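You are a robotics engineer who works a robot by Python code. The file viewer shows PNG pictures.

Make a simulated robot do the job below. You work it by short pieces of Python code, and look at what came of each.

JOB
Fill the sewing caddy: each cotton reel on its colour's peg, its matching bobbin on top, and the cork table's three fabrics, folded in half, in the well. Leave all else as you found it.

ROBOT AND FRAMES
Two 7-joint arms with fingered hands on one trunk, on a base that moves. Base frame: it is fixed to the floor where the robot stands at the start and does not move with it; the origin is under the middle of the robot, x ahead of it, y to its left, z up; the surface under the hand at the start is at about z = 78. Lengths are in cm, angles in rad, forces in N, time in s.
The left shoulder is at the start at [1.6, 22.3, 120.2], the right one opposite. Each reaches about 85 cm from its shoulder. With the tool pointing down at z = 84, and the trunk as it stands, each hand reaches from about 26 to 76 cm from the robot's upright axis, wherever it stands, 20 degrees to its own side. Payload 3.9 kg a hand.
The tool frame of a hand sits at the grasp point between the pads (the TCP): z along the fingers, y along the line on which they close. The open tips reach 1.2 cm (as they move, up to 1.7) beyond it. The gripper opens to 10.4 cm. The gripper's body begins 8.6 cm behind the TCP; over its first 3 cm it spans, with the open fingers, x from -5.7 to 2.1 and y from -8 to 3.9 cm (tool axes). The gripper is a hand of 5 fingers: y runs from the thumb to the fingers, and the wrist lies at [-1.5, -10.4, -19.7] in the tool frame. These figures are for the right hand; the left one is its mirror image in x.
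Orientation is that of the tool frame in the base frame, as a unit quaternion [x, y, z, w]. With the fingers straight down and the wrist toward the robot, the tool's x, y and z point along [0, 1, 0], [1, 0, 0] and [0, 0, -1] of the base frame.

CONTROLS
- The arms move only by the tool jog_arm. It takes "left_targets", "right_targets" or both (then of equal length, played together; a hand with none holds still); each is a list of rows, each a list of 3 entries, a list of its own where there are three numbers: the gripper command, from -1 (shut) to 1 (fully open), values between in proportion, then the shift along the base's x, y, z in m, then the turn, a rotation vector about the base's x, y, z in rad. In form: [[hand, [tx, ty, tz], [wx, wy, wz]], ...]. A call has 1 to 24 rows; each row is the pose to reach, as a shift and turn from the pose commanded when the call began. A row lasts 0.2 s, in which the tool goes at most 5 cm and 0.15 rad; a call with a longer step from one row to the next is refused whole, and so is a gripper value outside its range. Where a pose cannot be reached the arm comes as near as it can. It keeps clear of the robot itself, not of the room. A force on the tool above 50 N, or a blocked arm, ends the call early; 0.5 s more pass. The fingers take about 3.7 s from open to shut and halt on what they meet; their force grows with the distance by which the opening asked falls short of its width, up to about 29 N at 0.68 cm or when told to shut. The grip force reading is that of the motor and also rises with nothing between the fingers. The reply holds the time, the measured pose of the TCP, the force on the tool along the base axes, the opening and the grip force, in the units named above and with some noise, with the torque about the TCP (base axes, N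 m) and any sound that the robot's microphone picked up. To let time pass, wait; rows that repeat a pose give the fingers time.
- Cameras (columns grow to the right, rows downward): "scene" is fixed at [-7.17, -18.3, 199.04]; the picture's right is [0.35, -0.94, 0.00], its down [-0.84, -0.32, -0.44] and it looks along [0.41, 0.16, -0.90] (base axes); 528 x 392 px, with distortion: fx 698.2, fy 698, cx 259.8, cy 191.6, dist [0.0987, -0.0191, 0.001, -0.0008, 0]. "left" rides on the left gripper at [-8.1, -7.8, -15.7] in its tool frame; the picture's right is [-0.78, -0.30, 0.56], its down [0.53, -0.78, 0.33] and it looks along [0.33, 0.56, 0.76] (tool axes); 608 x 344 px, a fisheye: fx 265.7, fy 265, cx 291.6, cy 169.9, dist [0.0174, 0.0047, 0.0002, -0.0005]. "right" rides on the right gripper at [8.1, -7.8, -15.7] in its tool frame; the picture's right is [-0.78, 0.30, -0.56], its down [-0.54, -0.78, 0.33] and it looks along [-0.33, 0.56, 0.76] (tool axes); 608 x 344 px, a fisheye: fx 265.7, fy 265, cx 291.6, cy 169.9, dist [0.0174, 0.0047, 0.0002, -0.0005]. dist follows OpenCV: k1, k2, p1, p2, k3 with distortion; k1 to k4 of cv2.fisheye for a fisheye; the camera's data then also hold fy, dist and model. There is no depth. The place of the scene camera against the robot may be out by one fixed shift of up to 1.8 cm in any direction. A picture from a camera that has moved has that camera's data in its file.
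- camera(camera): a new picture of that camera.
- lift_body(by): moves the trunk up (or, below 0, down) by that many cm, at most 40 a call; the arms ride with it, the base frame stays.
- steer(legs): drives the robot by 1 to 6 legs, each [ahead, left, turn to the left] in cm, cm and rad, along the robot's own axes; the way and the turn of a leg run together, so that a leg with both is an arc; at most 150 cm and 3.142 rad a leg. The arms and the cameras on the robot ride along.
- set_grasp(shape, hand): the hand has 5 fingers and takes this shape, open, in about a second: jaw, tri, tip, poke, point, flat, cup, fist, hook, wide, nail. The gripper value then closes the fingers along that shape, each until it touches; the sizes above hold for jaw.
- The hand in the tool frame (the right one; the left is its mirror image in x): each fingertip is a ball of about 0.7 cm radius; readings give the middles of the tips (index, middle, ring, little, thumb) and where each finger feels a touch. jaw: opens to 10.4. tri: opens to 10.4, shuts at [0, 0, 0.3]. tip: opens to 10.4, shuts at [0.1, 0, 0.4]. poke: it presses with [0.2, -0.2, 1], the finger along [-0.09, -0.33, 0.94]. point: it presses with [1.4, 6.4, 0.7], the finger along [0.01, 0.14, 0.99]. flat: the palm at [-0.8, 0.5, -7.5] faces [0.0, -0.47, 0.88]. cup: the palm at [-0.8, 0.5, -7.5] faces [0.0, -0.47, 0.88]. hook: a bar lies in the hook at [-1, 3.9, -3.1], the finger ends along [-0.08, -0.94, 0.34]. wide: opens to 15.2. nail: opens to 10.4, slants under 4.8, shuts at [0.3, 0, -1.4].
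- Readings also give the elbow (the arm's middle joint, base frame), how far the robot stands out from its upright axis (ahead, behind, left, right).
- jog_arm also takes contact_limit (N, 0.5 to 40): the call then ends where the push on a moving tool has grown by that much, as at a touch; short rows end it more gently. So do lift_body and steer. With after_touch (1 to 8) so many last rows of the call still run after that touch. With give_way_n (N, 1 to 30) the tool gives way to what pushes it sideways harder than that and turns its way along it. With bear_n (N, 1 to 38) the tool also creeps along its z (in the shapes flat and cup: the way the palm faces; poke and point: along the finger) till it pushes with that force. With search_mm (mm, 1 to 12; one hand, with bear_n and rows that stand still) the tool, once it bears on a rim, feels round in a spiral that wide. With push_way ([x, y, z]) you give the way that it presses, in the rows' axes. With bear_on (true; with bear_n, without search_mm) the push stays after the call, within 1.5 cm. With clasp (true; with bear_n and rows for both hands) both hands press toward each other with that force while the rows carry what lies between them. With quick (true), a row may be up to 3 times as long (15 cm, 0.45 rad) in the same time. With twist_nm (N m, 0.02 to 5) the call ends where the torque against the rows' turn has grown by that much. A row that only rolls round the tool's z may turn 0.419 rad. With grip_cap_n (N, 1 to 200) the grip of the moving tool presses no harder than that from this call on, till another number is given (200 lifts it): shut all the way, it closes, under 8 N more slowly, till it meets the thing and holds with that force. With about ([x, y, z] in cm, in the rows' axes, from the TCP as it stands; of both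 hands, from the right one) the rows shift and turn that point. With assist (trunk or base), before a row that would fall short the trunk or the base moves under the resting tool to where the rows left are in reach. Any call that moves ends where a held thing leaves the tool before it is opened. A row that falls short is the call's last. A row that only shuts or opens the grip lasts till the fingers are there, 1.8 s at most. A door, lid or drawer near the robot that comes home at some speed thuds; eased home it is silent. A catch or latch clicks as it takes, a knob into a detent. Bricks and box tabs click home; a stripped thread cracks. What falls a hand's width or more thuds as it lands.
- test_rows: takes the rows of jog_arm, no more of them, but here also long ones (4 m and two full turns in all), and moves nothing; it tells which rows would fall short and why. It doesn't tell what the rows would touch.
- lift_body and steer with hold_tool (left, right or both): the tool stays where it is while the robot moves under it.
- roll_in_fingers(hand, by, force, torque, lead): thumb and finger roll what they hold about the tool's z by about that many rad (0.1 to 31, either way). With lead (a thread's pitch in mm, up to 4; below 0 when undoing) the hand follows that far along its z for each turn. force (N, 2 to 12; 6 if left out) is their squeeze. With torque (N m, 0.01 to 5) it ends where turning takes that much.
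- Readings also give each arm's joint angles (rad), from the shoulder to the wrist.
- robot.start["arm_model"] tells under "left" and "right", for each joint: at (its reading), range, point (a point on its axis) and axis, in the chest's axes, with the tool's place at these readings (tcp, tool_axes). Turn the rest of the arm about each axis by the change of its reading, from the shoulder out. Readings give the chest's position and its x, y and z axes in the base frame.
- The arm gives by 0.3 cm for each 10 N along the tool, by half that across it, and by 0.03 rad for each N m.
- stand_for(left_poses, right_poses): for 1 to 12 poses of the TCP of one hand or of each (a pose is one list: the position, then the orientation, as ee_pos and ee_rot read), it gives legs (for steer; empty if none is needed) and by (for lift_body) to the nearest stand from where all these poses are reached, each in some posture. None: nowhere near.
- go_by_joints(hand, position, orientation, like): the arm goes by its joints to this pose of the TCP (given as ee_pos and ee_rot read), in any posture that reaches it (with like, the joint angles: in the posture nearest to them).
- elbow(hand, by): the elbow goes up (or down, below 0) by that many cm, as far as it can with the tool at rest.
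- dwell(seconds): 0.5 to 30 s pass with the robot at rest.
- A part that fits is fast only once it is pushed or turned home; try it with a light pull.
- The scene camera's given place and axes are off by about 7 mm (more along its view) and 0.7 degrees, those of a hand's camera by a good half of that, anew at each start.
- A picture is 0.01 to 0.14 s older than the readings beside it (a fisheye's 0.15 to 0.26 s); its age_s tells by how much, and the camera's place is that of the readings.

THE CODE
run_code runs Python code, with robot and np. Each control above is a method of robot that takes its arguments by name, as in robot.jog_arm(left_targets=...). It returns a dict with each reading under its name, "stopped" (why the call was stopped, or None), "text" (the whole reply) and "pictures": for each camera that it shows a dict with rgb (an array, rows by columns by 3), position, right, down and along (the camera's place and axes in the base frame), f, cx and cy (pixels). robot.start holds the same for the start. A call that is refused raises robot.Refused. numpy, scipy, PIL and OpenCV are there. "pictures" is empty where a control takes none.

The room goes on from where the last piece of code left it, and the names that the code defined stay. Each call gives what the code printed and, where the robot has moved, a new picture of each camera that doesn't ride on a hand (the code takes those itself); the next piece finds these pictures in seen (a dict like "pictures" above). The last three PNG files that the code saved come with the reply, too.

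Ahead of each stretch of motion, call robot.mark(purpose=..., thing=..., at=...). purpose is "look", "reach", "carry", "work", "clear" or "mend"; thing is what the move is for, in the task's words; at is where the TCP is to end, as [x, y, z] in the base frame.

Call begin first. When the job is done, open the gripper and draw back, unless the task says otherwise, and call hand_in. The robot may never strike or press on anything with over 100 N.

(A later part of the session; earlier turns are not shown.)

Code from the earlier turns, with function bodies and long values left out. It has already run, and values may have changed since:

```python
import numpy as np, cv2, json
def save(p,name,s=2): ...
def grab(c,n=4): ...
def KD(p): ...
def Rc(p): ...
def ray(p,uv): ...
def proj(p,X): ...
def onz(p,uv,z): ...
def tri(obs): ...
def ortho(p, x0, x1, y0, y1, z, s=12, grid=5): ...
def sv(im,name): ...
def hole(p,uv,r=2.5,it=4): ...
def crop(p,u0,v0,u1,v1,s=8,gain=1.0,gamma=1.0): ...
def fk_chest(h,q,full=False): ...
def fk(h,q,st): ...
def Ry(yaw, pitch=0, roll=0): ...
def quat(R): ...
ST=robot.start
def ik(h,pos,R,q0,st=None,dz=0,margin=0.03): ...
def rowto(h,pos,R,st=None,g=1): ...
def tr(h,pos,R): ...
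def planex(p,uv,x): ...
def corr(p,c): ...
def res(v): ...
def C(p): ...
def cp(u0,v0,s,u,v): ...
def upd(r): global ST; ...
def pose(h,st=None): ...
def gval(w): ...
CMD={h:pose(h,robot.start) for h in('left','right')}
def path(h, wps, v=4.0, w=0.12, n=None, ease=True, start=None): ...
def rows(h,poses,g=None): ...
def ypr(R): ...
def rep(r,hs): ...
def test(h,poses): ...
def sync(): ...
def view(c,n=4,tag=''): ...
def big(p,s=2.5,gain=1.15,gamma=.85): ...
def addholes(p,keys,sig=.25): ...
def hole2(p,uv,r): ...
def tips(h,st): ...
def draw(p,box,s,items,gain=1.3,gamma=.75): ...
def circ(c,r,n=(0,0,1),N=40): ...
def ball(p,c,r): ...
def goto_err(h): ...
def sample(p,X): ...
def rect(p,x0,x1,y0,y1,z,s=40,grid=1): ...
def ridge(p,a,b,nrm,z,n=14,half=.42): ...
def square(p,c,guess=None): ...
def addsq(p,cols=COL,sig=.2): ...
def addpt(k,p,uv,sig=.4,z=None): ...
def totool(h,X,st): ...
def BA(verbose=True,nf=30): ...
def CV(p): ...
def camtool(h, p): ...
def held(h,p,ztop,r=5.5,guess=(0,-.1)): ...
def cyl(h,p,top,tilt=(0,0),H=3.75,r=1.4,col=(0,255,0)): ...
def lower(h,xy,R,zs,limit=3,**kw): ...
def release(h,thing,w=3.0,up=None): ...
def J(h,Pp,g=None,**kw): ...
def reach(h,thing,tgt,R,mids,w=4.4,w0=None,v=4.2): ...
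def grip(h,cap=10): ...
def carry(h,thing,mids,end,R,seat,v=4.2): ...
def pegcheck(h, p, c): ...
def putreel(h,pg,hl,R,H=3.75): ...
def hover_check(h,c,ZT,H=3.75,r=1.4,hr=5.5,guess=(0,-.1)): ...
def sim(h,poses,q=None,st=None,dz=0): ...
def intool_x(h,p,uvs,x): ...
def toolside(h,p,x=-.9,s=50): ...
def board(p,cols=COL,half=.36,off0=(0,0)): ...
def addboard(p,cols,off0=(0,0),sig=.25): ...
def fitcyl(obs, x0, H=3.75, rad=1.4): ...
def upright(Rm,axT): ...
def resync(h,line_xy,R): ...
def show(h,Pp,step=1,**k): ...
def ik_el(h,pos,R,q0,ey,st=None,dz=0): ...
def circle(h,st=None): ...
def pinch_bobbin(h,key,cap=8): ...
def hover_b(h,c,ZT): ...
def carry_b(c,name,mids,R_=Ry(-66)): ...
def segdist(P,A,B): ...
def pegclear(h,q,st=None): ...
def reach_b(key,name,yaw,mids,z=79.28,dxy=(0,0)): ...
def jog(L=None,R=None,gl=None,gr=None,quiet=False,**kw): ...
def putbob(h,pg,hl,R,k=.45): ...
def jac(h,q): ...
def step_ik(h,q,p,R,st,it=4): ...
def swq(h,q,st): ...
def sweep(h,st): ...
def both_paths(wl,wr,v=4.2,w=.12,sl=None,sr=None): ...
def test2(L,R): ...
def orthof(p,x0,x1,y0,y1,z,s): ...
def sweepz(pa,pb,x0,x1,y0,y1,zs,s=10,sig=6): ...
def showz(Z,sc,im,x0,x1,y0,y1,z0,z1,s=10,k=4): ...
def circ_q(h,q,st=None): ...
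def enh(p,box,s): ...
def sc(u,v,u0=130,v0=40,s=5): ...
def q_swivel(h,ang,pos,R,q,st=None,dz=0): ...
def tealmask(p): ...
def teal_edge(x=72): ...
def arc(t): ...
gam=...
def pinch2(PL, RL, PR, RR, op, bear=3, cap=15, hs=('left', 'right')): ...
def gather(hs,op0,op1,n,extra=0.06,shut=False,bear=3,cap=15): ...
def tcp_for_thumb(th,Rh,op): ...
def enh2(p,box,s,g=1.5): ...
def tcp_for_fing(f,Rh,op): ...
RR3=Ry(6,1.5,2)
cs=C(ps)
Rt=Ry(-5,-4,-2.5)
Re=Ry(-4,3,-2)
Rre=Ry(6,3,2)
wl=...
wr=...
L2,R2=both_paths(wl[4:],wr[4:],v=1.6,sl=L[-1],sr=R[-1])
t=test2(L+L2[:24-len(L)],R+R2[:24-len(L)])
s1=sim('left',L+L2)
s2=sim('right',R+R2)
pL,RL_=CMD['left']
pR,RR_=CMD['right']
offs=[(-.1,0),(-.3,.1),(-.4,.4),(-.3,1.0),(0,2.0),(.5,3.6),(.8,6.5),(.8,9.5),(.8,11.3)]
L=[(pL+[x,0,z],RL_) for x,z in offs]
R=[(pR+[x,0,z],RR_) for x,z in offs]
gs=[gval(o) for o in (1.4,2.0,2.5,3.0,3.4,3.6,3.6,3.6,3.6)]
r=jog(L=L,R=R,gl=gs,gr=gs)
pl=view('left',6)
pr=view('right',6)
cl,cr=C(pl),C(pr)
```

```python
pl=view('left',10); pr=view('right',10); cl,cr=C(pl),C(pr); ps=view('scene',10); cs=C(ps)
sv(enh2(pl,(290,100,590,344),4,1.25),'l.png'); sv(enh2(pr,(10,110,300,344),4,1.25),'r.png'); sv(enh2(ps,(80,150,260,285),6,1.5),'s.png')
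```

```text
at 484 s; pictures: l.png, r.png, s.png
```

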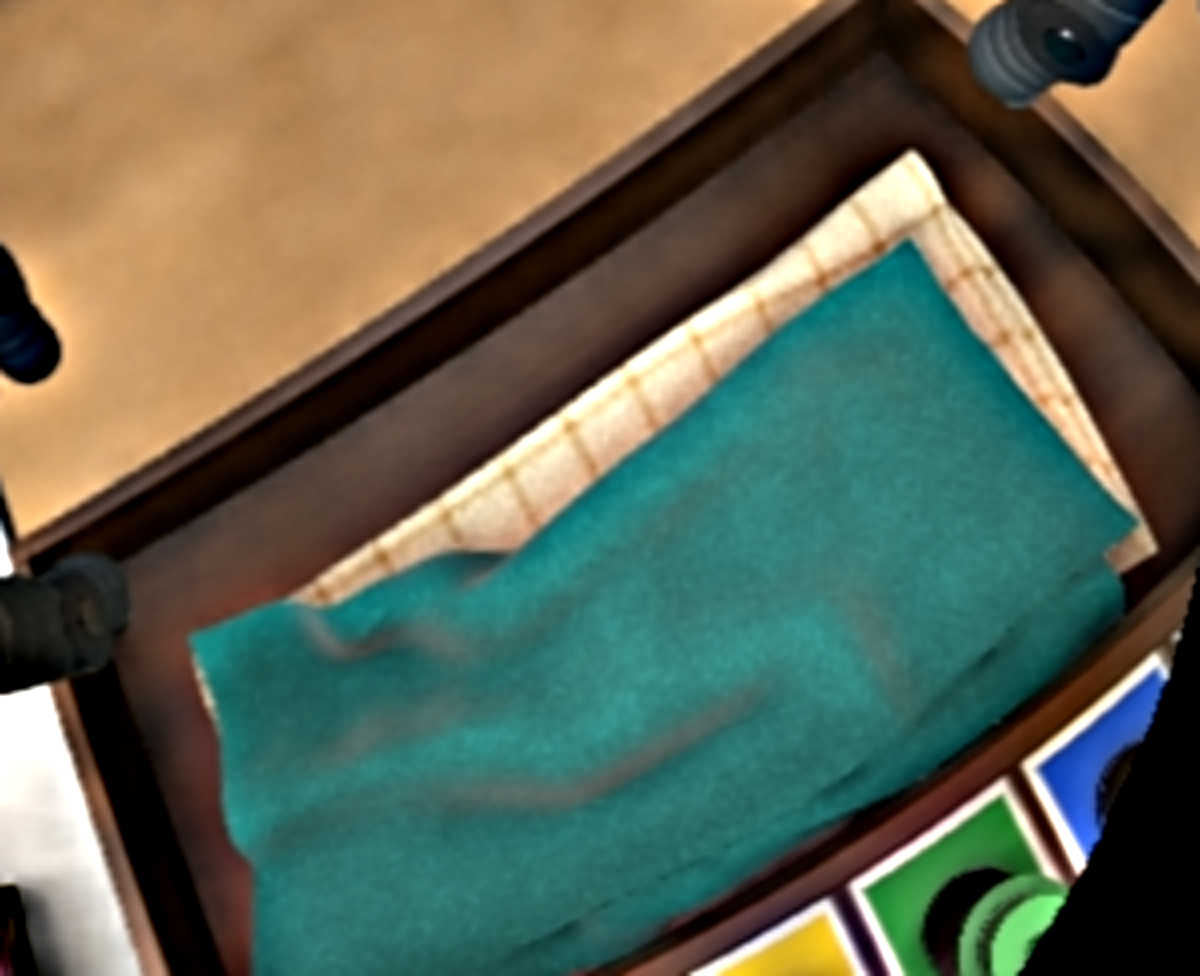

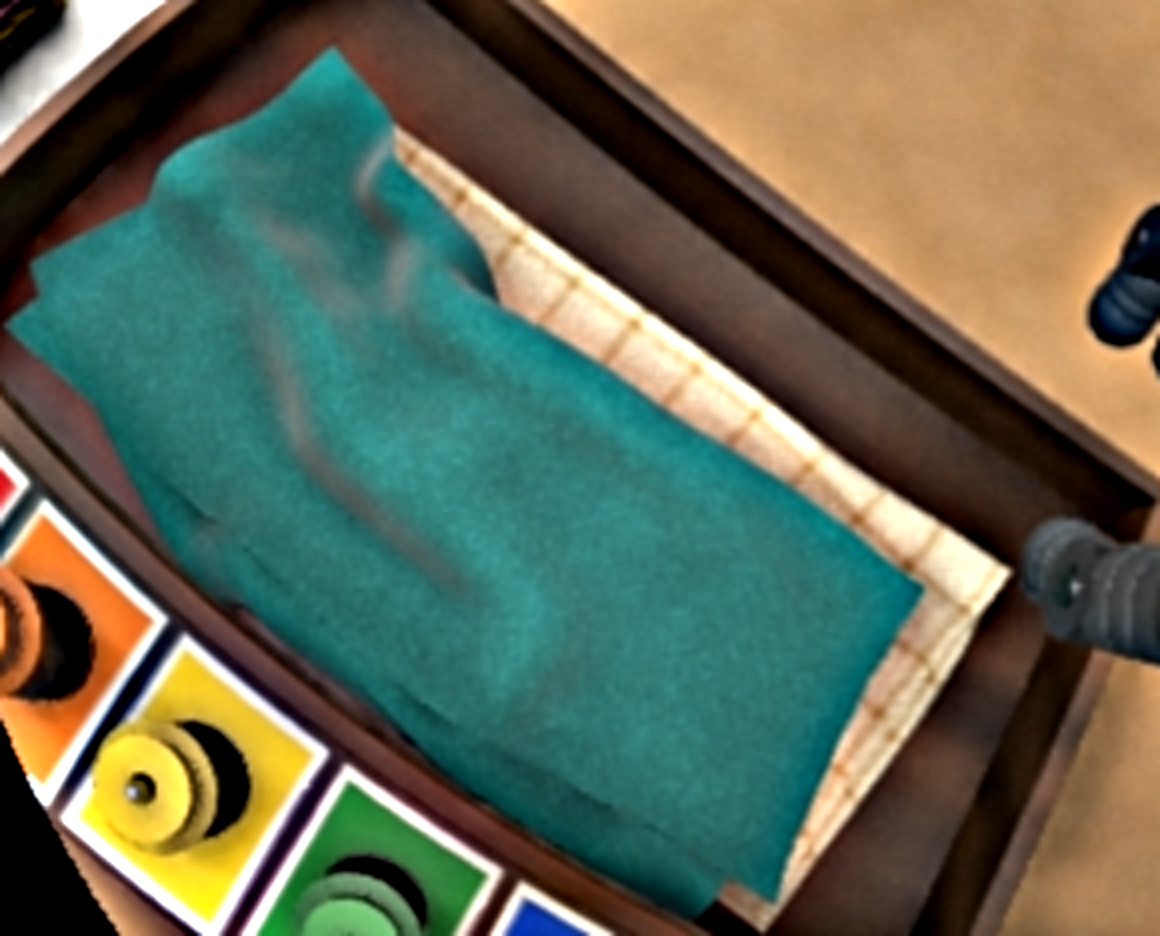

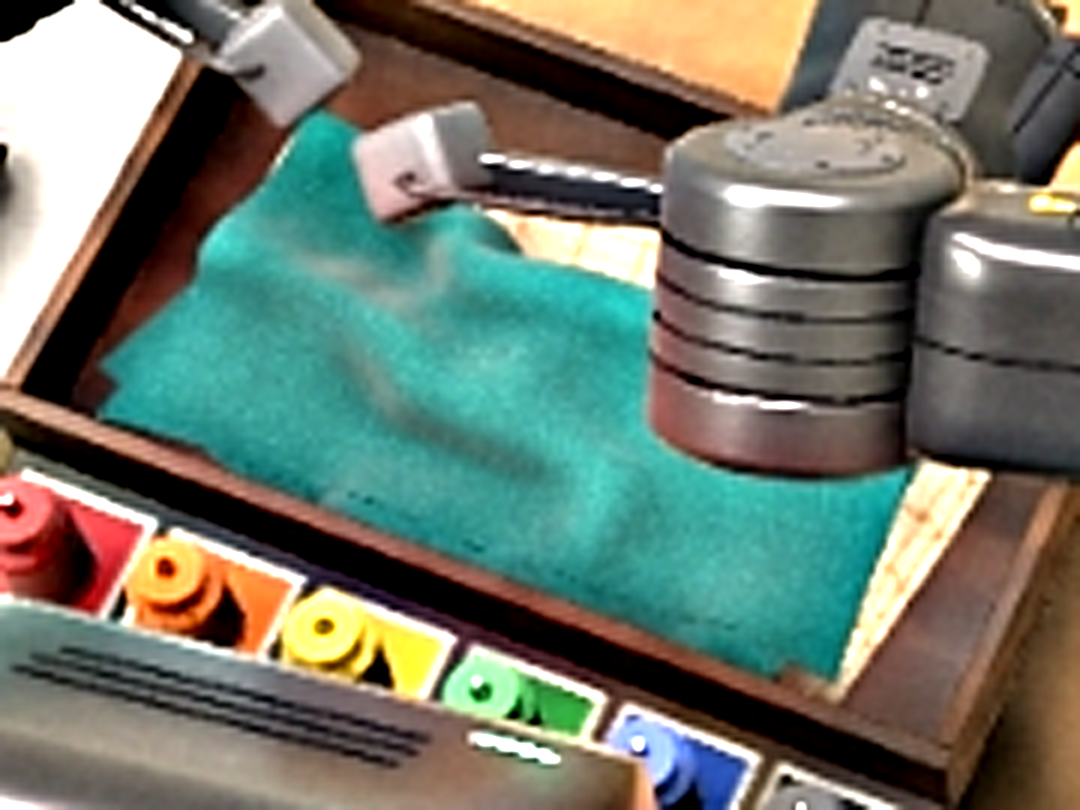

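```python
def T(a,b): 
    X,e=tri([(cl,cp(290,100,4,*a)),(cr,cp(10,110,4,*b))]); return X.round(1),np.abs(e).max()
print('teal fold R',T((912,238),(925,588))); print('cream fold R',T((914,150),(1010,570)))
print('teal top hem R',T((1140,522),(779,903))); print('notch R',T((1105,553),(724,882))); print('cream hem R',T((1157,548),(765,930)))
print('teal fold L',T((189,635),(333,46))); print('notch fold',T((518,553),(500,303)))
print('cream line', T((822,278),(857,522)), T((697,340),(760,415)),T((510,470),(575,280)))
# dense stereo by plane sweep
def sweep(c1,c2,x0,x1,y0,y1,zs,s=10,win=15):
    def g(c,z):
        c=dict(c); f=c['f32'].mean(2); f=f-cv2.GaussianBlur(f,(0,0),3); c['rgb']=f.astype(np.float32); return ortho(c,x0,x1,y0,y1,z,s,0)
    sc=[]
    for z in zs:
        a,b=g(c1,z),g(c2,z); bl=lambda m:cv2.GaussianBlur(m,(0,0),win/2.5)
        sc.append(bl(a*b)/np.sqrt(bl(a*a)*bl(b*b)+1e-6))
    sc=np.array(sc); return np.array(zs)[sc.argmax(0)],sc.max(0)
Z,Q=sweep(cl,cr,29,45,3,31,np.arange(78.4,84.5,.1))
np.set_printoptions(linewidth=200)
print(np.where(Q>.35,Z,np.nan)[5::10,10::20].round(1))
```

```text
teal fold R (array([40. ,  6.6, 81.9]), np.float64(0.4))
cream fold R (array([41.9,  4.5, 81.5]), np.float64(0.3))
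teal top hem R (array([31. ,  5.9, 80.3]), np.float64(0.1))
notch R (array([31. ,  7.6, 81.3]), np.float64(1.5))
cream hem R (array([30.2,  5.9, 80.2]), np.float64(0.2))
teal fold L (array([42.2, 27.7, 82.2]), np.float64(0.8))
notch fold (array([39.4, 19.3, 83. ]), np.float64(0.1))
cream line (array([41. ,  8.7, 80.7]), np.float64(0.8)) (array([41.8, 12.5, 81.1]), np.float64(0.0)) (array([41.6, 18.4, 81.7]), np.float64(0.6))
[[ nan 78.4 78.4 78.5 78.7 79.  79.1 79.1 78.9 78.5 78.5 78.8 78.9 78.4]
 [80.4 78.4 78.4 78.6 78.7 79.1 79.1 79.1 78.9 78.4 78.5 79.1 79.  78.4]
 [83.3 81.2 79.1 78.7 79.  79.3 79.3 79.5 79.3 78.8 78.9 79.5 79.5 81.3]
 [83.6 80.7  nan 79.1 79.7 80.5 80.4 80.5 80.3 80.3 80.5 80.5 80.6 81.4]
 [83.5 80.6 81.4 80.6 80.5 81.4 81.1 80.8 80.7 80.4 79.  78.4 81.1 81.1]
 [83.5 80.8 80.9 81.8 81.6 82.7 81.3 81.1 80.9 81.  80.8 80.8 80.8 80.5]
 [83.5 81.2 79.9 80.7 82.5 82.9 82.1 82.3 82.3 82.2  nan 80.9 80.6 80.5]
 [83.5 81.5 80.6 81.3 82.1 82.3 82.5  nan  nan 81.2  nan 80.9 80.6 80.4]
 [83.5 81.7 81.3  nan  nan  nan 82.4  nan  nan 80.9  nan 80.9 80.6 80.4]
 [83.5 81.8 80.6 80.2 82.3 82.3  nan  nan  nan 81.   nan 80.9 80.6 80.4]
 [79.7 80.3  nan 80.7 83.8 82.2  nan 82.   nan  nan  nan 80.8 80.5 80.4]
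 [79.9  nan 80.1  nan 84.2 78.4 80.6 81.5 81.8  nan 80.8 80.8 80.5 80.4]
 [ nan  nan 80.   nan  nan 80.9 80.8 81.1 81.5 80.7 81.  80.8 80.5 80.3]
 [ nan  nan  nan 78.4 78.9 78.6 78.8 78.6 81.3 80.3 79.1 80.8 80.5 80. ]
 [ nan  nan  nan  nan 79.4 78.8 78.4 79.9 80.8 80.3 81.6 80.8 80.4  nan]
 [ nan  nan  nan  nan 79.6 79.8 80.  80.3 80.6 80.3 81.3 80.8 80.   nan]]
at 484 s; pictures: none, as the robot has not moved
```

```python
RLa=Ry(-9,8,-2); RRa=Ry(9,8,2); RLb=Ry(-9,4,-2); RRb=Ry(9,3,2)
PL=np.array([41.5,25.7,81.85]); PR=np.array([39.4,8.7,81.75])
L,R=both_paths([(PL+[0,0,3.5],RLa),(PL,RLa)],[(PR+[0,0,3.5],RRa),(PR,RRa)],v=2)
eL=np.array([41.6,25.7,81.75]); eR=np.array([40.3,8.8,81.7])
L2=path('left',[(eL,RLb)],n=6,ease=False,start=L[-1]); R2=path('right',[(eR,RRb)],n=6,ease=False,start=R[-1]); L2+=[L2[-1]]*2; R2+=[R2[-1]]*2
t=test2(L+L2,R+R2); print(t)
if 'every row' in t:
    robot.mark(purpose='mend',thing='teal fabric',at=eR.tolist())
    r=jog(L=L,R=R,gl=gval(2.8),gr=gval(3.2)); print(r.get('left_touch'),r.get('right_touch'))
    pl=view('left',6); pr=view('right',6)
    sv(big(pl,2,1.3),'l.png'); sv(big(pr,2,1.3),'r.png')
    for h in ('left','right'): print(tips(h,ST).round(2)[[0,1,3,4]].tolist())
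```

```text
every row is in reach
left pos [41.45, 25.63, 81.74] ypr [-9.   8.2 -1.9] F [0.4, 0.2, 0.1] open 2.82 gf 0.0 elb [8.1, 51.0, 105.7] q [0.36, 1.114, -0.864, 2.108, 0.321, -0.848, 0.997]
right pos [39.01, 8.73, 81.37] ypr [9.2 7.4 1.9] F [-1.1, -1.0, 0.0] open 3.1 gf 0.0 elb [31.6, -24.6, 106.9] q [1.194, 0.129, -1.866, 1.817, 0.305, -1.44, 1.792]
  t 485.9 stopped: None {"left joints allow a turn about the tool's z of": [0.524, -1.92], "right joints allow a turn about the tool's z of": [1.571, -1.571], 'stops so far': 1} chest [-2.31, 0.21, 120.22]
None None
[[43.4, 24.66, 81.72], [43.76, 26.33, 81.61], [44.29, 29.59, 83.15], [39.35, 25.95, 81.16]]
[[41.2, 9.69, 81.26], [41.51, 8.08, 81.23], [42.05, 4.88, 82.77], [36.74, 8.36, 80.74]]
at 486 s; pictures: scene, l.png, r.png
```

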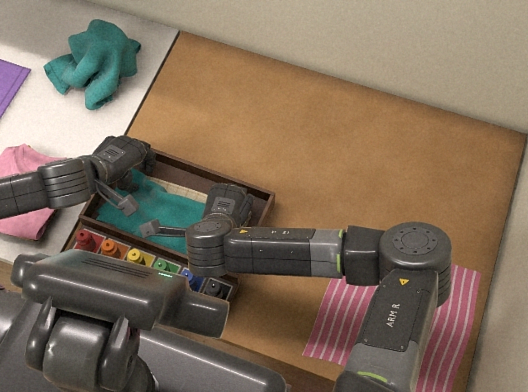

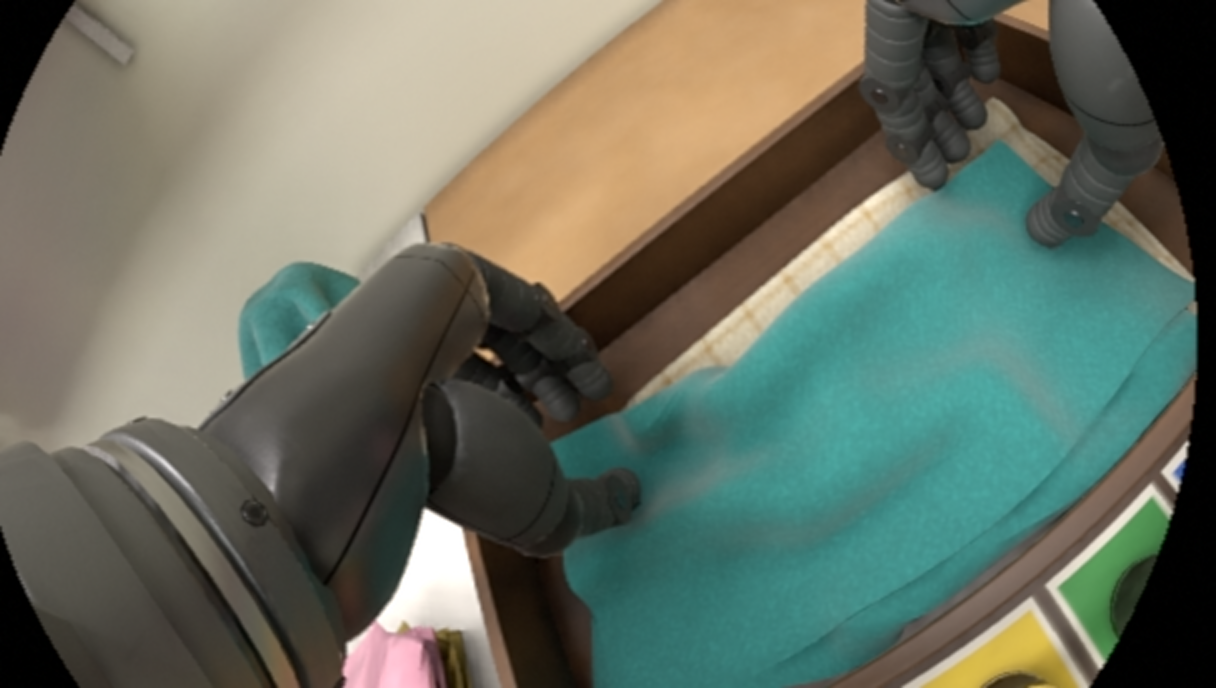

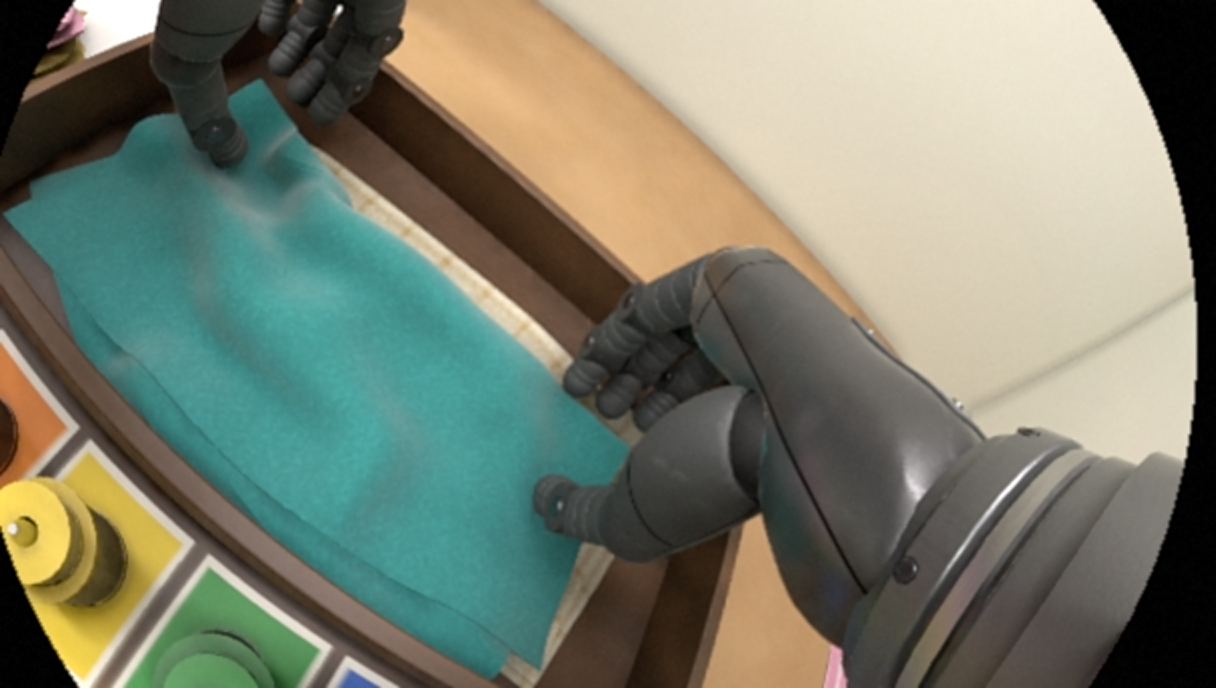

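```python
p,Rm=pose('right'); CMD['right']=(p+[0,0,.05],Rm)
eL=np.array([41.4,25.7,81.7]); eR=np.array([39.75,8.8,81.45])
L2=path('left',[(eL,RLb)],n=6,ease=False); R2=path('right',[(eR,RRb)],n=6,ease=False); L2+=[L2[-1]]*2; R2+=[R2[-1]]*2
r=jog(L=L2,R=R2,gl=-1,gr=-1,grip_cap_n=15)
for h in ('left','right'): print(h,r[h+'_fingertips'],r.get(h+'_touch'))
L,R=both_paths([(eL+[-.5,.2,4],RLb)],[(eR+[0,-.2,4.2],RRb)],v=1.1)
r=jog(L=L,R=R)
for h in ('left','right'): print(h,r[h+'_fingertips'],r.get(h+'_touch'))
pl=view('left',6); pr=view('right',6)
sv(big(pl,2,1.3),'l.png'); sv(big(pr,2,1.3),'r.png')
```

```text
left pos [41.37, 25.58, 81.63] ypr [-9.1  4.7 -2.3] F [0.3, 0.4, 0.0] open 0.0 gf 14.7 elb [9.0, 50.9, 105.8] q [0.414, 1.105, -0.885, 2.089, 0.433, -0.892, 0.932]
right pos [39.8, 8.77, 81.42] ypr [9.  2.9 2. ] F [-1.0, -0.9, 0.5] open 0.0 gf 14.9 elb [31.7, -24.7, 107.4] q [1.204, 0.133, -1.819, 1.772, 0.415, -1.396, 1.726]
  t 488.0 stopped: None {'left_mean force': [0.35, 0.32, 0.12], 'right_mean force': [-0.47, -1.5, 0.34], "left joints allow a turn about the tool's z of": [3.84, -1.396], "right joints allow a turn about the tool's z of": [1.745, -1.396], 'stops so far': 1} chest [-2.31, 0.21, 120.22]
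left [[-0.18, 0.41, 0.34], [1.07, 0.15, 0.49], [2.8, -0.04, -0.01], [4.34, 0.23, -1.3], [0.31, -0.48, 0.28]] None
right [[0.48, 0.28, 0.4], [-1.07, 0.48, 0.61], [-2.75, -0.07, -0.05], [-4.3, 0.2, -1.27], [-0.2, -0.48, 0.43]] None
left pos [40.89, 25.83, 85.58] ypr [-9.1  4.3 -1.9] F [0.2, 0.3, 0.0] open 0.0 gf 3.3 elb [9.1, 51.9, 108.1] q [0.489, 1.171, -0.881, 2.182, 0.522, -0.962, 0.935]
right pos [39.84, 8.55, 85.61] ypr [9.  2.9 2. ] F [-1.0, -0.8, -0.3] open 0.0 gf 15.2 elb [32.6, -25.2, 109.7] q [1.278, 0.148, -1.768, 1.852, 0.497, -1.457, 1.709]
  t 489.7 stopped: None {"left joints allow a turn about the tool's z of": [3.84, -1.222], "right joints allow a turn about the tool's z of": [1.745, -1.222], 'stops so far': 1} chest [-2.29, 0.21, 120.23]
left [[-0.59, 0.39, 0.48], [1.24, 0.45, 0.4], [2.78, 0.32, 0.01], [4.27, 0.59, -1.31], [0.11, -0.48, 0.25]] None
right [[0.7, -0.03, 0.29], [-0.97, 0.47, 0.58], [-2.75, -0.07, -0.05], [-4.3, 0.2, -1.27], [-0.2, -0.48, 0.43]] None
at 490 s; pictures: scene, l.png, r.png
```

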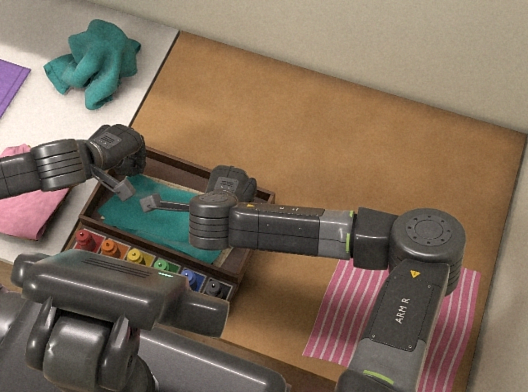

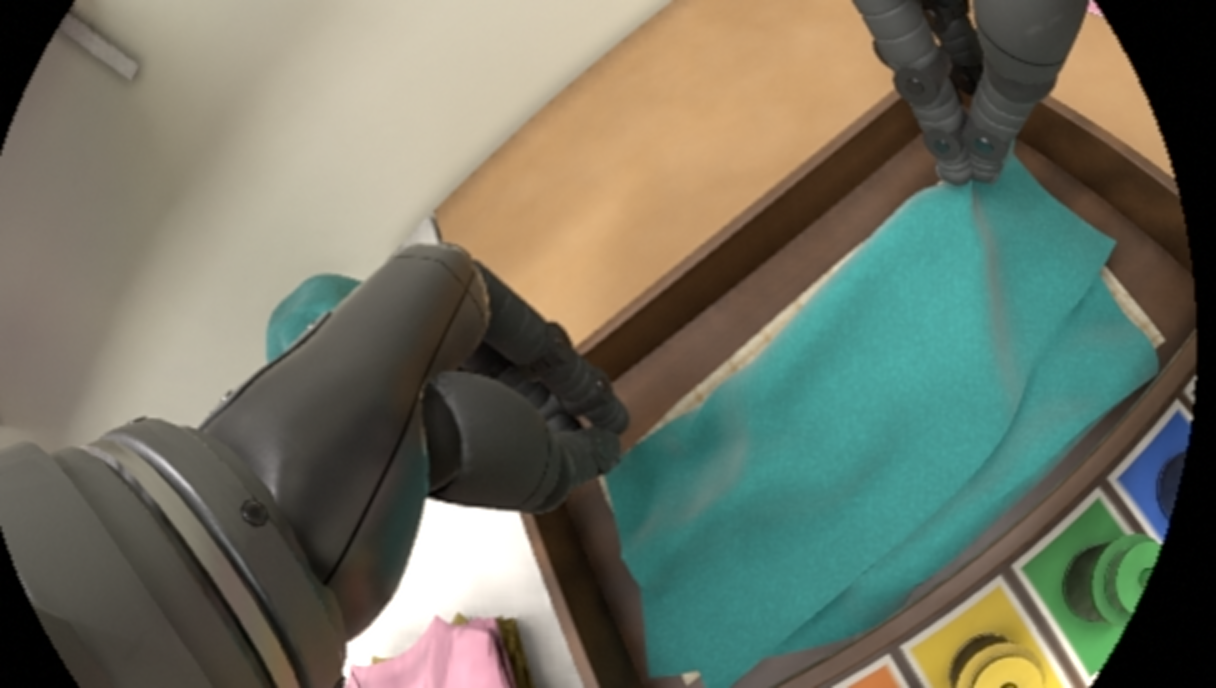

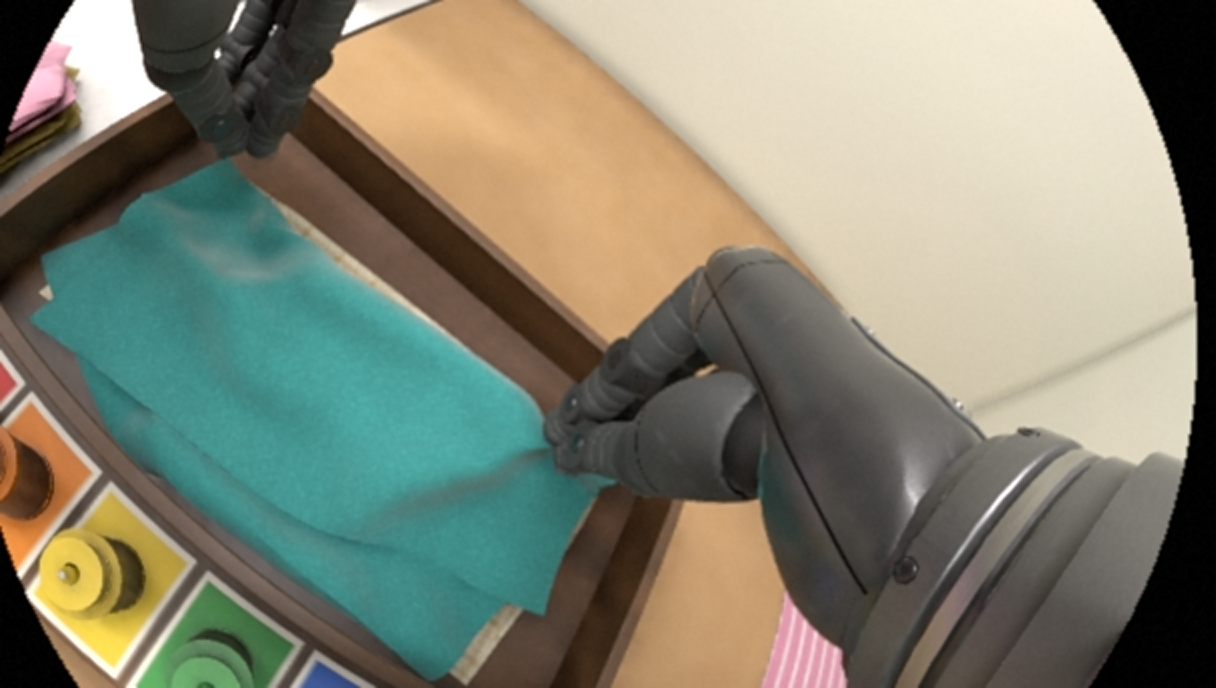

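```python
a=CMD['left'][0].copy()
L=path('left',[(a+[.4,0,-.8],RLa)],n=5,ease=False)
r=jog(L=L,gl=gval(3.2))
pl=view('left',8); pr=view('right',8); cl,cr=C(pl),C(pr); ps=view('scene',8); cs=C(ps)
sv(enh2(pl,(260,150,420,344),5,1.3),'l.png'); sv(enh2(pr,(10,40,210,200),5,1.3),'r.png')
Z,Q=sweep(cl,cr,35,45,20,31,np.arange(78.4,84.5,.1),win=10)
print(np.where(Q>.35,Z,np.nan)[5::10,5::10].round(1))
sv(np.hstack([gam(ortho(c,33,48,19,34,81,36,2)) for c in (cl,cr)]),'s.png')
```

```text
left pos [41.28, 25.82, 84.84] ypr [-9.1  8.1 -2. ] F [0.1, 0.4, 0.0] open 3.1 gf 0.0 elb [8.4, 51.9, 107.7] q [0.426, 1.173, -0.871, 2.175, 0.403, -0.887, 0.993]
  t 491.3 stopped: None {"left joints allow a turn about the tool's z of": [0.524, -1.222], 'stops so far': 1} chest [-2.3, 0.21, 120.22]
[[ nan  nan 81.4 81.3 81.1 81.2 81.2 84.1 84.1 84.  84. ]
 [80.3 80.6 82.9 82.6 83.1 82.1 83.1 83.4 83.1 83.2 83. ]
 [ nan 82.5  nan 83.8 83.8 84.  83.7 83.8 83.7 83.6 83.5]
 [ nan 78.4 78.8 78.7 84.4 84.4 84.4 79.3 84.4 84.1 84.1]
 [ nan 78.8 79.5  nan  nan 84.  78.9 80.2 80.9 84.4 84.4]
 [ nan  nan 80.3 78.8 78.4 78.4 79.3 80.8 80.3 84.4 84.4]
 [80.4 80.8 80.9 79.7 80.6 79.4 80.4 80.1 80.9 81.6  nan]
 [83.1 81.2 81.3 81.6  nan 80.8 81.5 82.7  nan  nan  nan]
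 [83.1 81.4 81.6 81.8  nan  nan  nan  nan  nan  nan  nan]
 [83.1 79.7 80.1  nan 82.3  nan  nan  nan  nan  nan  nan]]
at 491 s; pictures: scene, l.png, r.png, s.png
```

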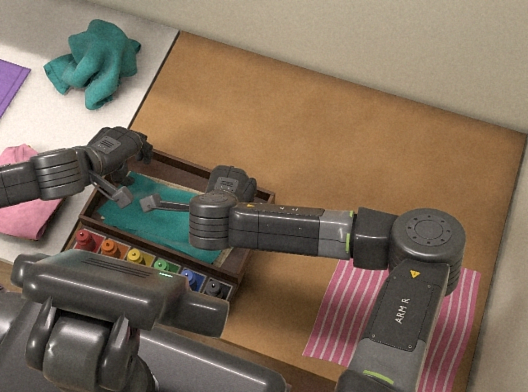

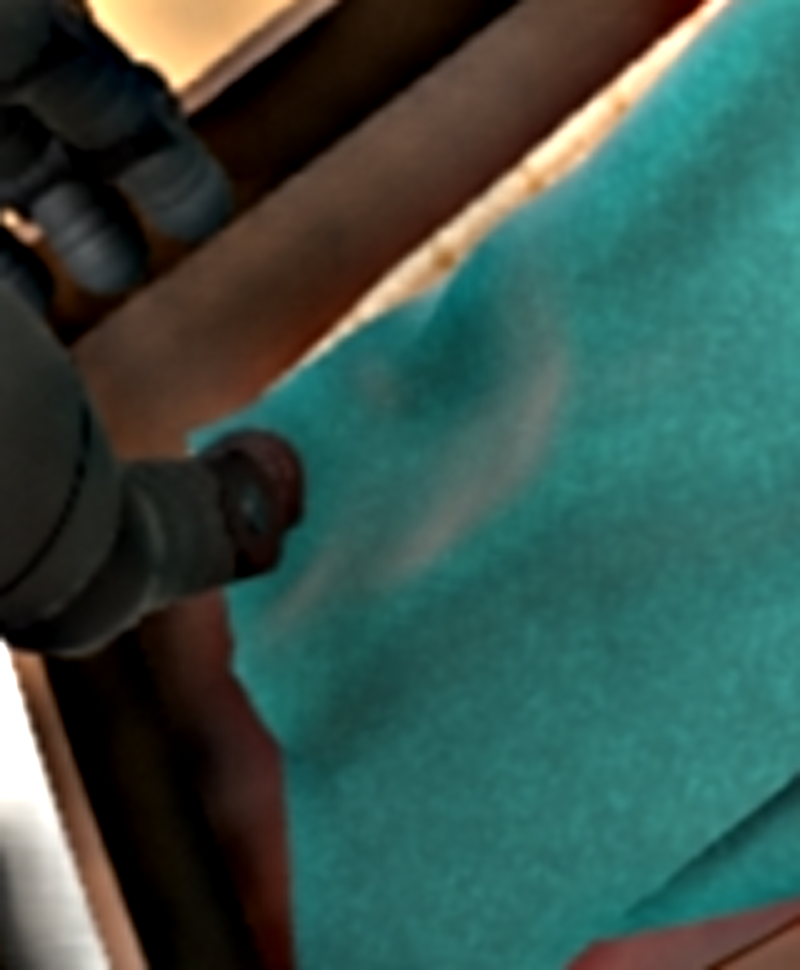

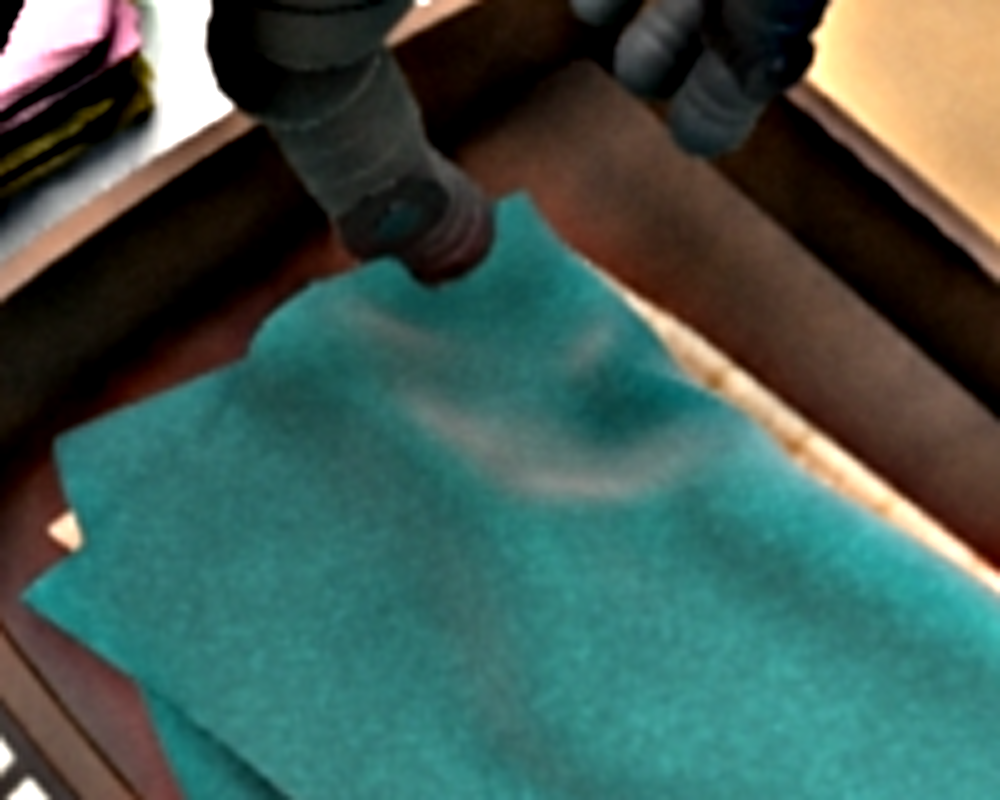

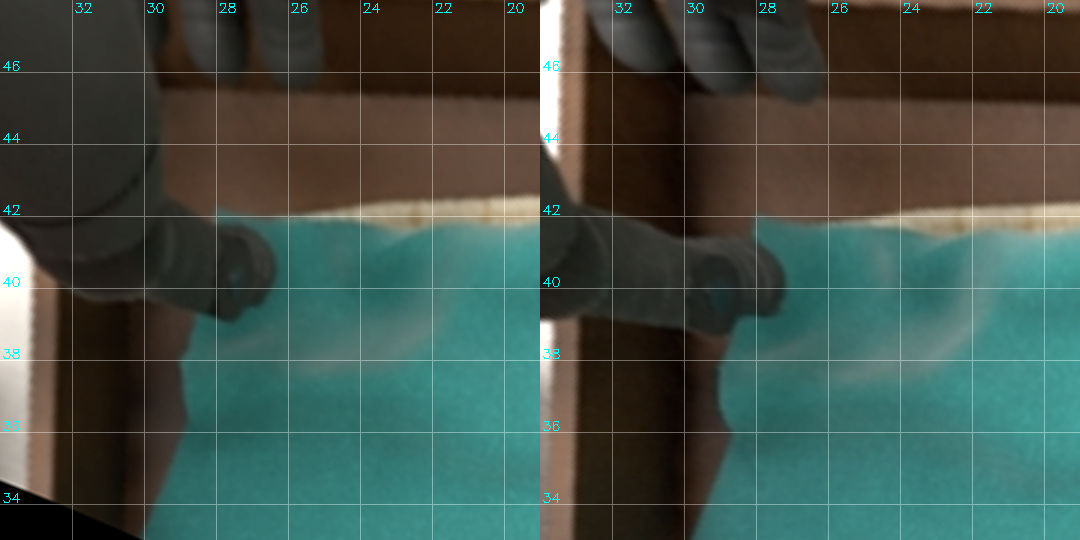

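```python
RLc=Ry(-9,4,-2); d=RLc[:,1]*[1,1,0]
PL=np.array([39.5,25.8,80.85]); eL=PL+d*1.35+[0,0,-.1]
L=path('left',[(PL+[0,0,1.5],RLc),(PL,RLc)],v=1.2)
L2=path('left',[(eL,RLc)],n=5,ease=False,start=L[-1]); L2+=[L2[-1]]*2
t=test2(L+L2,[CMD['right']]*len(L+L2)); print(t)
if 'every row' in t:
    robot.mark(purpose='mend',thing='teal fabric',at=eL.round(1).tolist())
    r=jog(L=L,gl=gval(2.8)); print(r.get('left_touch'))
    pr0=view('right',4)
    r=jog(L=L2,gl=-1,grip_cap_n=15); print(r['left_fingertips'])
    L=path('left',[(np.array([40.3,25.9,85.6]),RLc)],v=1.1)
    r=jog(L=L); print(r['left_fingertips'])
    pl=view('left',6); pr=view('right',6)
    sv(big(pl,2,1.3),'l.png'); sv(big(pr,2,1.3),'r.png')
```

```text
every row is in reach
left pos [39.43, 25.65, 81.11] ypr [-9.1  4.5 -1.9] F [-1.8, 0.4, 7.7] open 3.01 gf 9.3 elb [8.0, 51.4, 106.4] q [0.375, 1.14, -0.902, 2.133, 0.372, -0.881, 0.991]
  t 492.8 stopped: None {"left joints allow a turn about the tool's z of": [0.524, -1.396], 'stops so far': 1} chest [-2.41, 0.15, 120.23]
None
left pos [40.75, 25.47, 80.87] ypr [-9.1  4.6 -2. ] F [-0.9, 0.5, 6.3] open 0.56 gf 14.9 elb [8.8, 50.9, 105.7] q [0.403, 1.107, -0.906, 2.091, 0.393, -0.881, 0.958]
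  t 495.6 stopped: None {'left_mean force': [-1.33, 0.09, 6.14], 'right_mean force': [-0.85, -0.98, -0.04], "left joints allow a turn about the tool's z of": [0.524, -1.396], 'stops so far': 1} chest [-2.39, 0.17, 120.23]
[[-0.57, 0.89, 0.4], [1.1, 0.67, 0.31], [2.71, 0.46, 0.02], [4.31, 0.75, -1.18], [-0.12, -0.46, 0.13]]
left pos [40.29, 25.83, 85.51] ypr [-9.1  4.5 -1.9] F [0.2, 0.2, 0.1] open 0.5 gf 14.6 elb [8.6, 52.0, 108.2] q [0.456, 1.182, -0.862, 2.199, 0.506, -0.958, 0.946]
  t 497.4 stopped: None {"left joints allow a turn about the tool's z of": [3.84, -1.222], 'stops so far': 1} chest [-2.3, 0.21, 120.23]
[[-0.74, 0.86, 0.42], [1.05, 0.67, 0.31], [2.65, 0.3, -0.04], [4.23, 0.62, -1.26], [-0.18, -0.42, 0.04]]
at 498 s; pictures: scene, l.png, r.png
```

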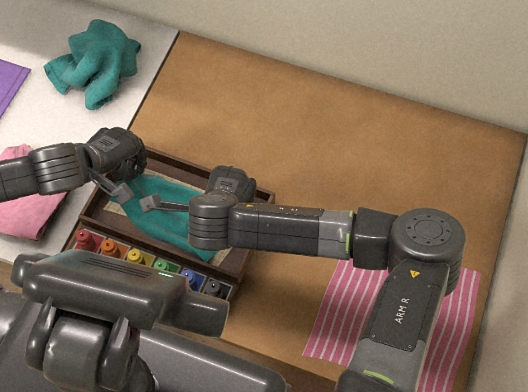

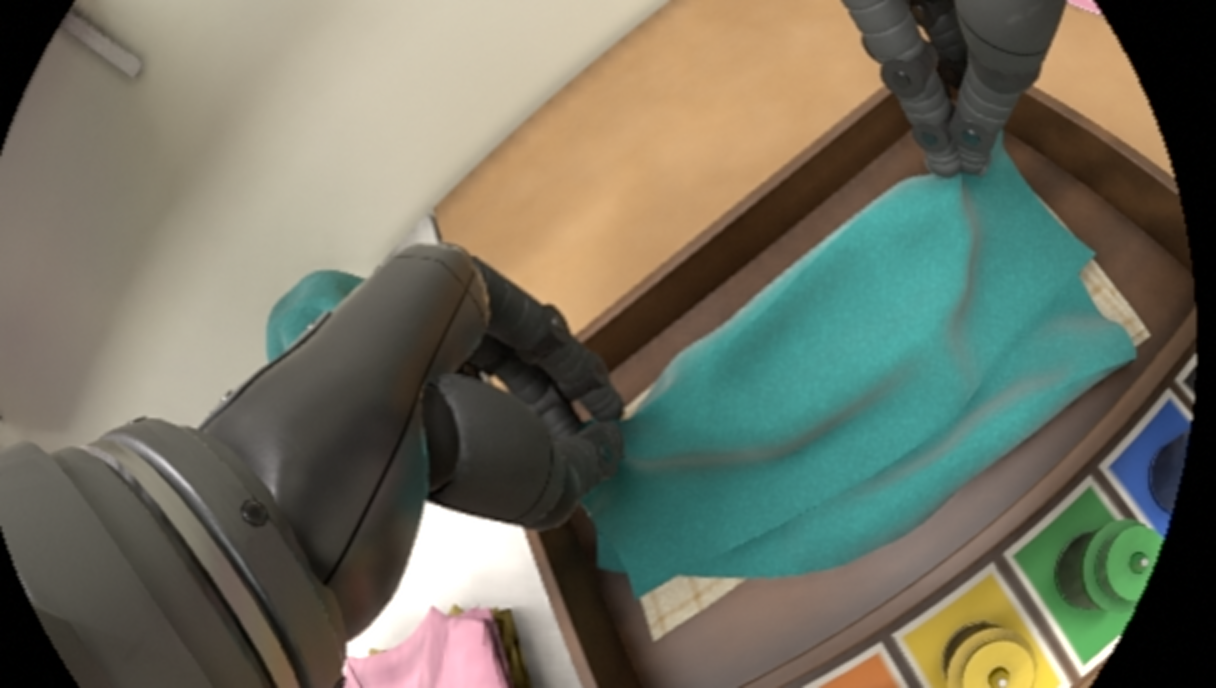

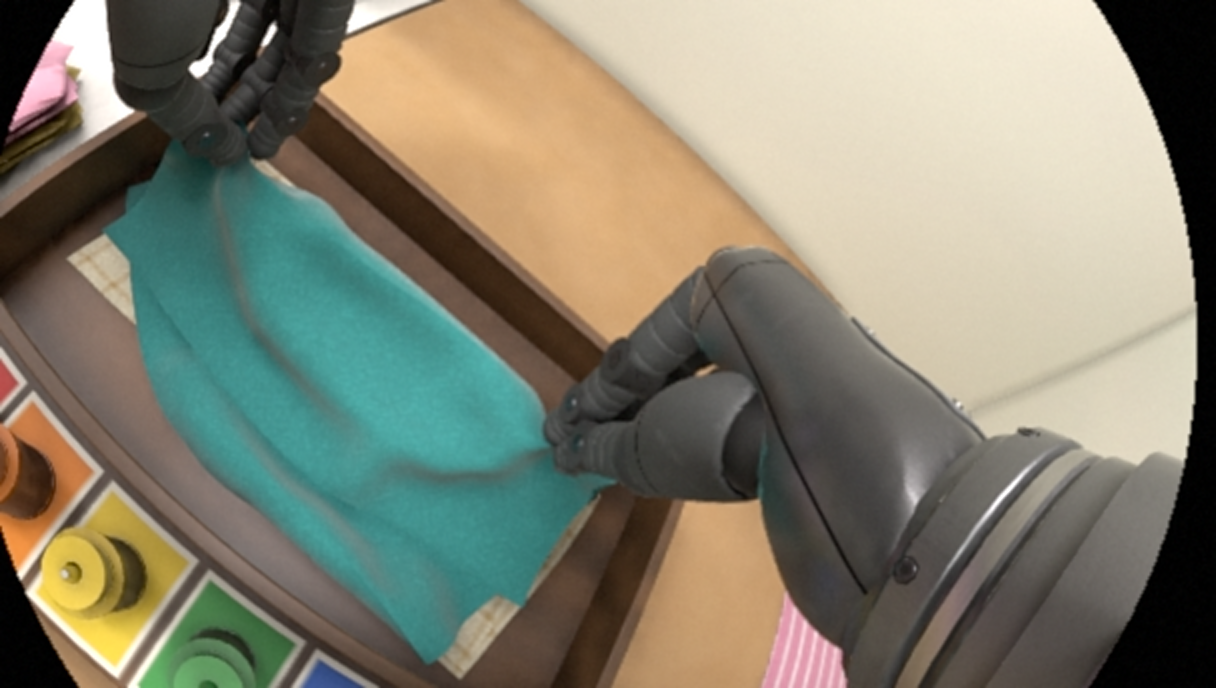

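```python
RL3=Ry(-7,2,-2); RR3=Ry(7,2,2)
wl=[((40.5,26.1,92),RL3),((43,25.5,99),RL3),((53,22,99.8),RL3),((65,19,96.5),RL3)]
wr=[((40.2,8.0,92),RR3),((43,7.0,99.5),RR3),((53,3.4,100.2),RR3),((65,0.4,96.5),RR3)]
L,R=both_paths(wl,wr,v=2.6); t=test2(L,R); print(len(L),t); s=show('right',R,3); print([circ_q('right',a[2])[0] for a in s])
if 'every row' in t and min(circ_q('right',a[2])[0] for a in s)>-30:
    robot.mark(purpose='mend',thing='teal fabric',at=[65,19,96.5])
    r=jog(L=L,R=R)
    pl=view('left',6); pr=view('right',6); cl,cr=C(pl),C(pr); ps=view('scene',8); cs=C(ps)
    sv(big(pl,2,1.4),'l.png'); sv(big(pr,2,1.4),'r.png'); sv(crop(ps,70,30,350,290,4,1.4,.9),'s.png')
```

```text
16 every row is in reach
every row is in reach err 0.0 min y -29.1 min z 110.4 [[33.0, -25.0, 110.0], [34.0, -26.0, 115.0], [34.0, -28.0, 118.0], [34.0, -29.0, 118.0], [34.0, -28.0, 117.0], [34.0, -26.0, 116.0]] [ 1.47  0.17 -1.49  1.08  0.93 -1.08  0.92]
[np.float64(-25.6), np.float64(-25.5), np.float64(-25.6), np.float64(-25.9), np.float64(-26.1), np.float64(-26.6), np.float64(-27.5), np.float64(-28.3), np.float64(-28.9), np.float64(-29.2), np.float64(-29.1), np.float64(-28.9), np.float64(-28.3), np.float64(-27.5), np.float64(-26.4), np.float64(-25.7)]
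left pos [65.01, 18.91, 96.39] ypr [-7.2  2.6 -2.1] F [-0.1, -0.3, -0.1] open 0.43 gf 15.1 elb [28.4, 37.2, 108.3] q [1.134, 0.52, -0.901, 1.316, 0.78, -1.215, 0.483]
right pos [65.02, 0.34, 96.43] ypr [7.  2.  1.7] F [-0.7, -0.9, 0.1] open 0.0 gf 14.7 elb [34.0, -26.1, 116.3] q [1.47, 0.176, -1.491, 1.098, 0.927, -1.089, 0.934]
  t 501.6 stopped: None {"left joints allow a turn about the tool's z of": [1.222, -1.745], "right joints allow a turn about the tool's z of": [1.047, -1.222], 'stops so far': 1} chest [-2.06, 0.1, 120.15]
at 502 s; pictures: scene, l.png, r.png, s.png
```

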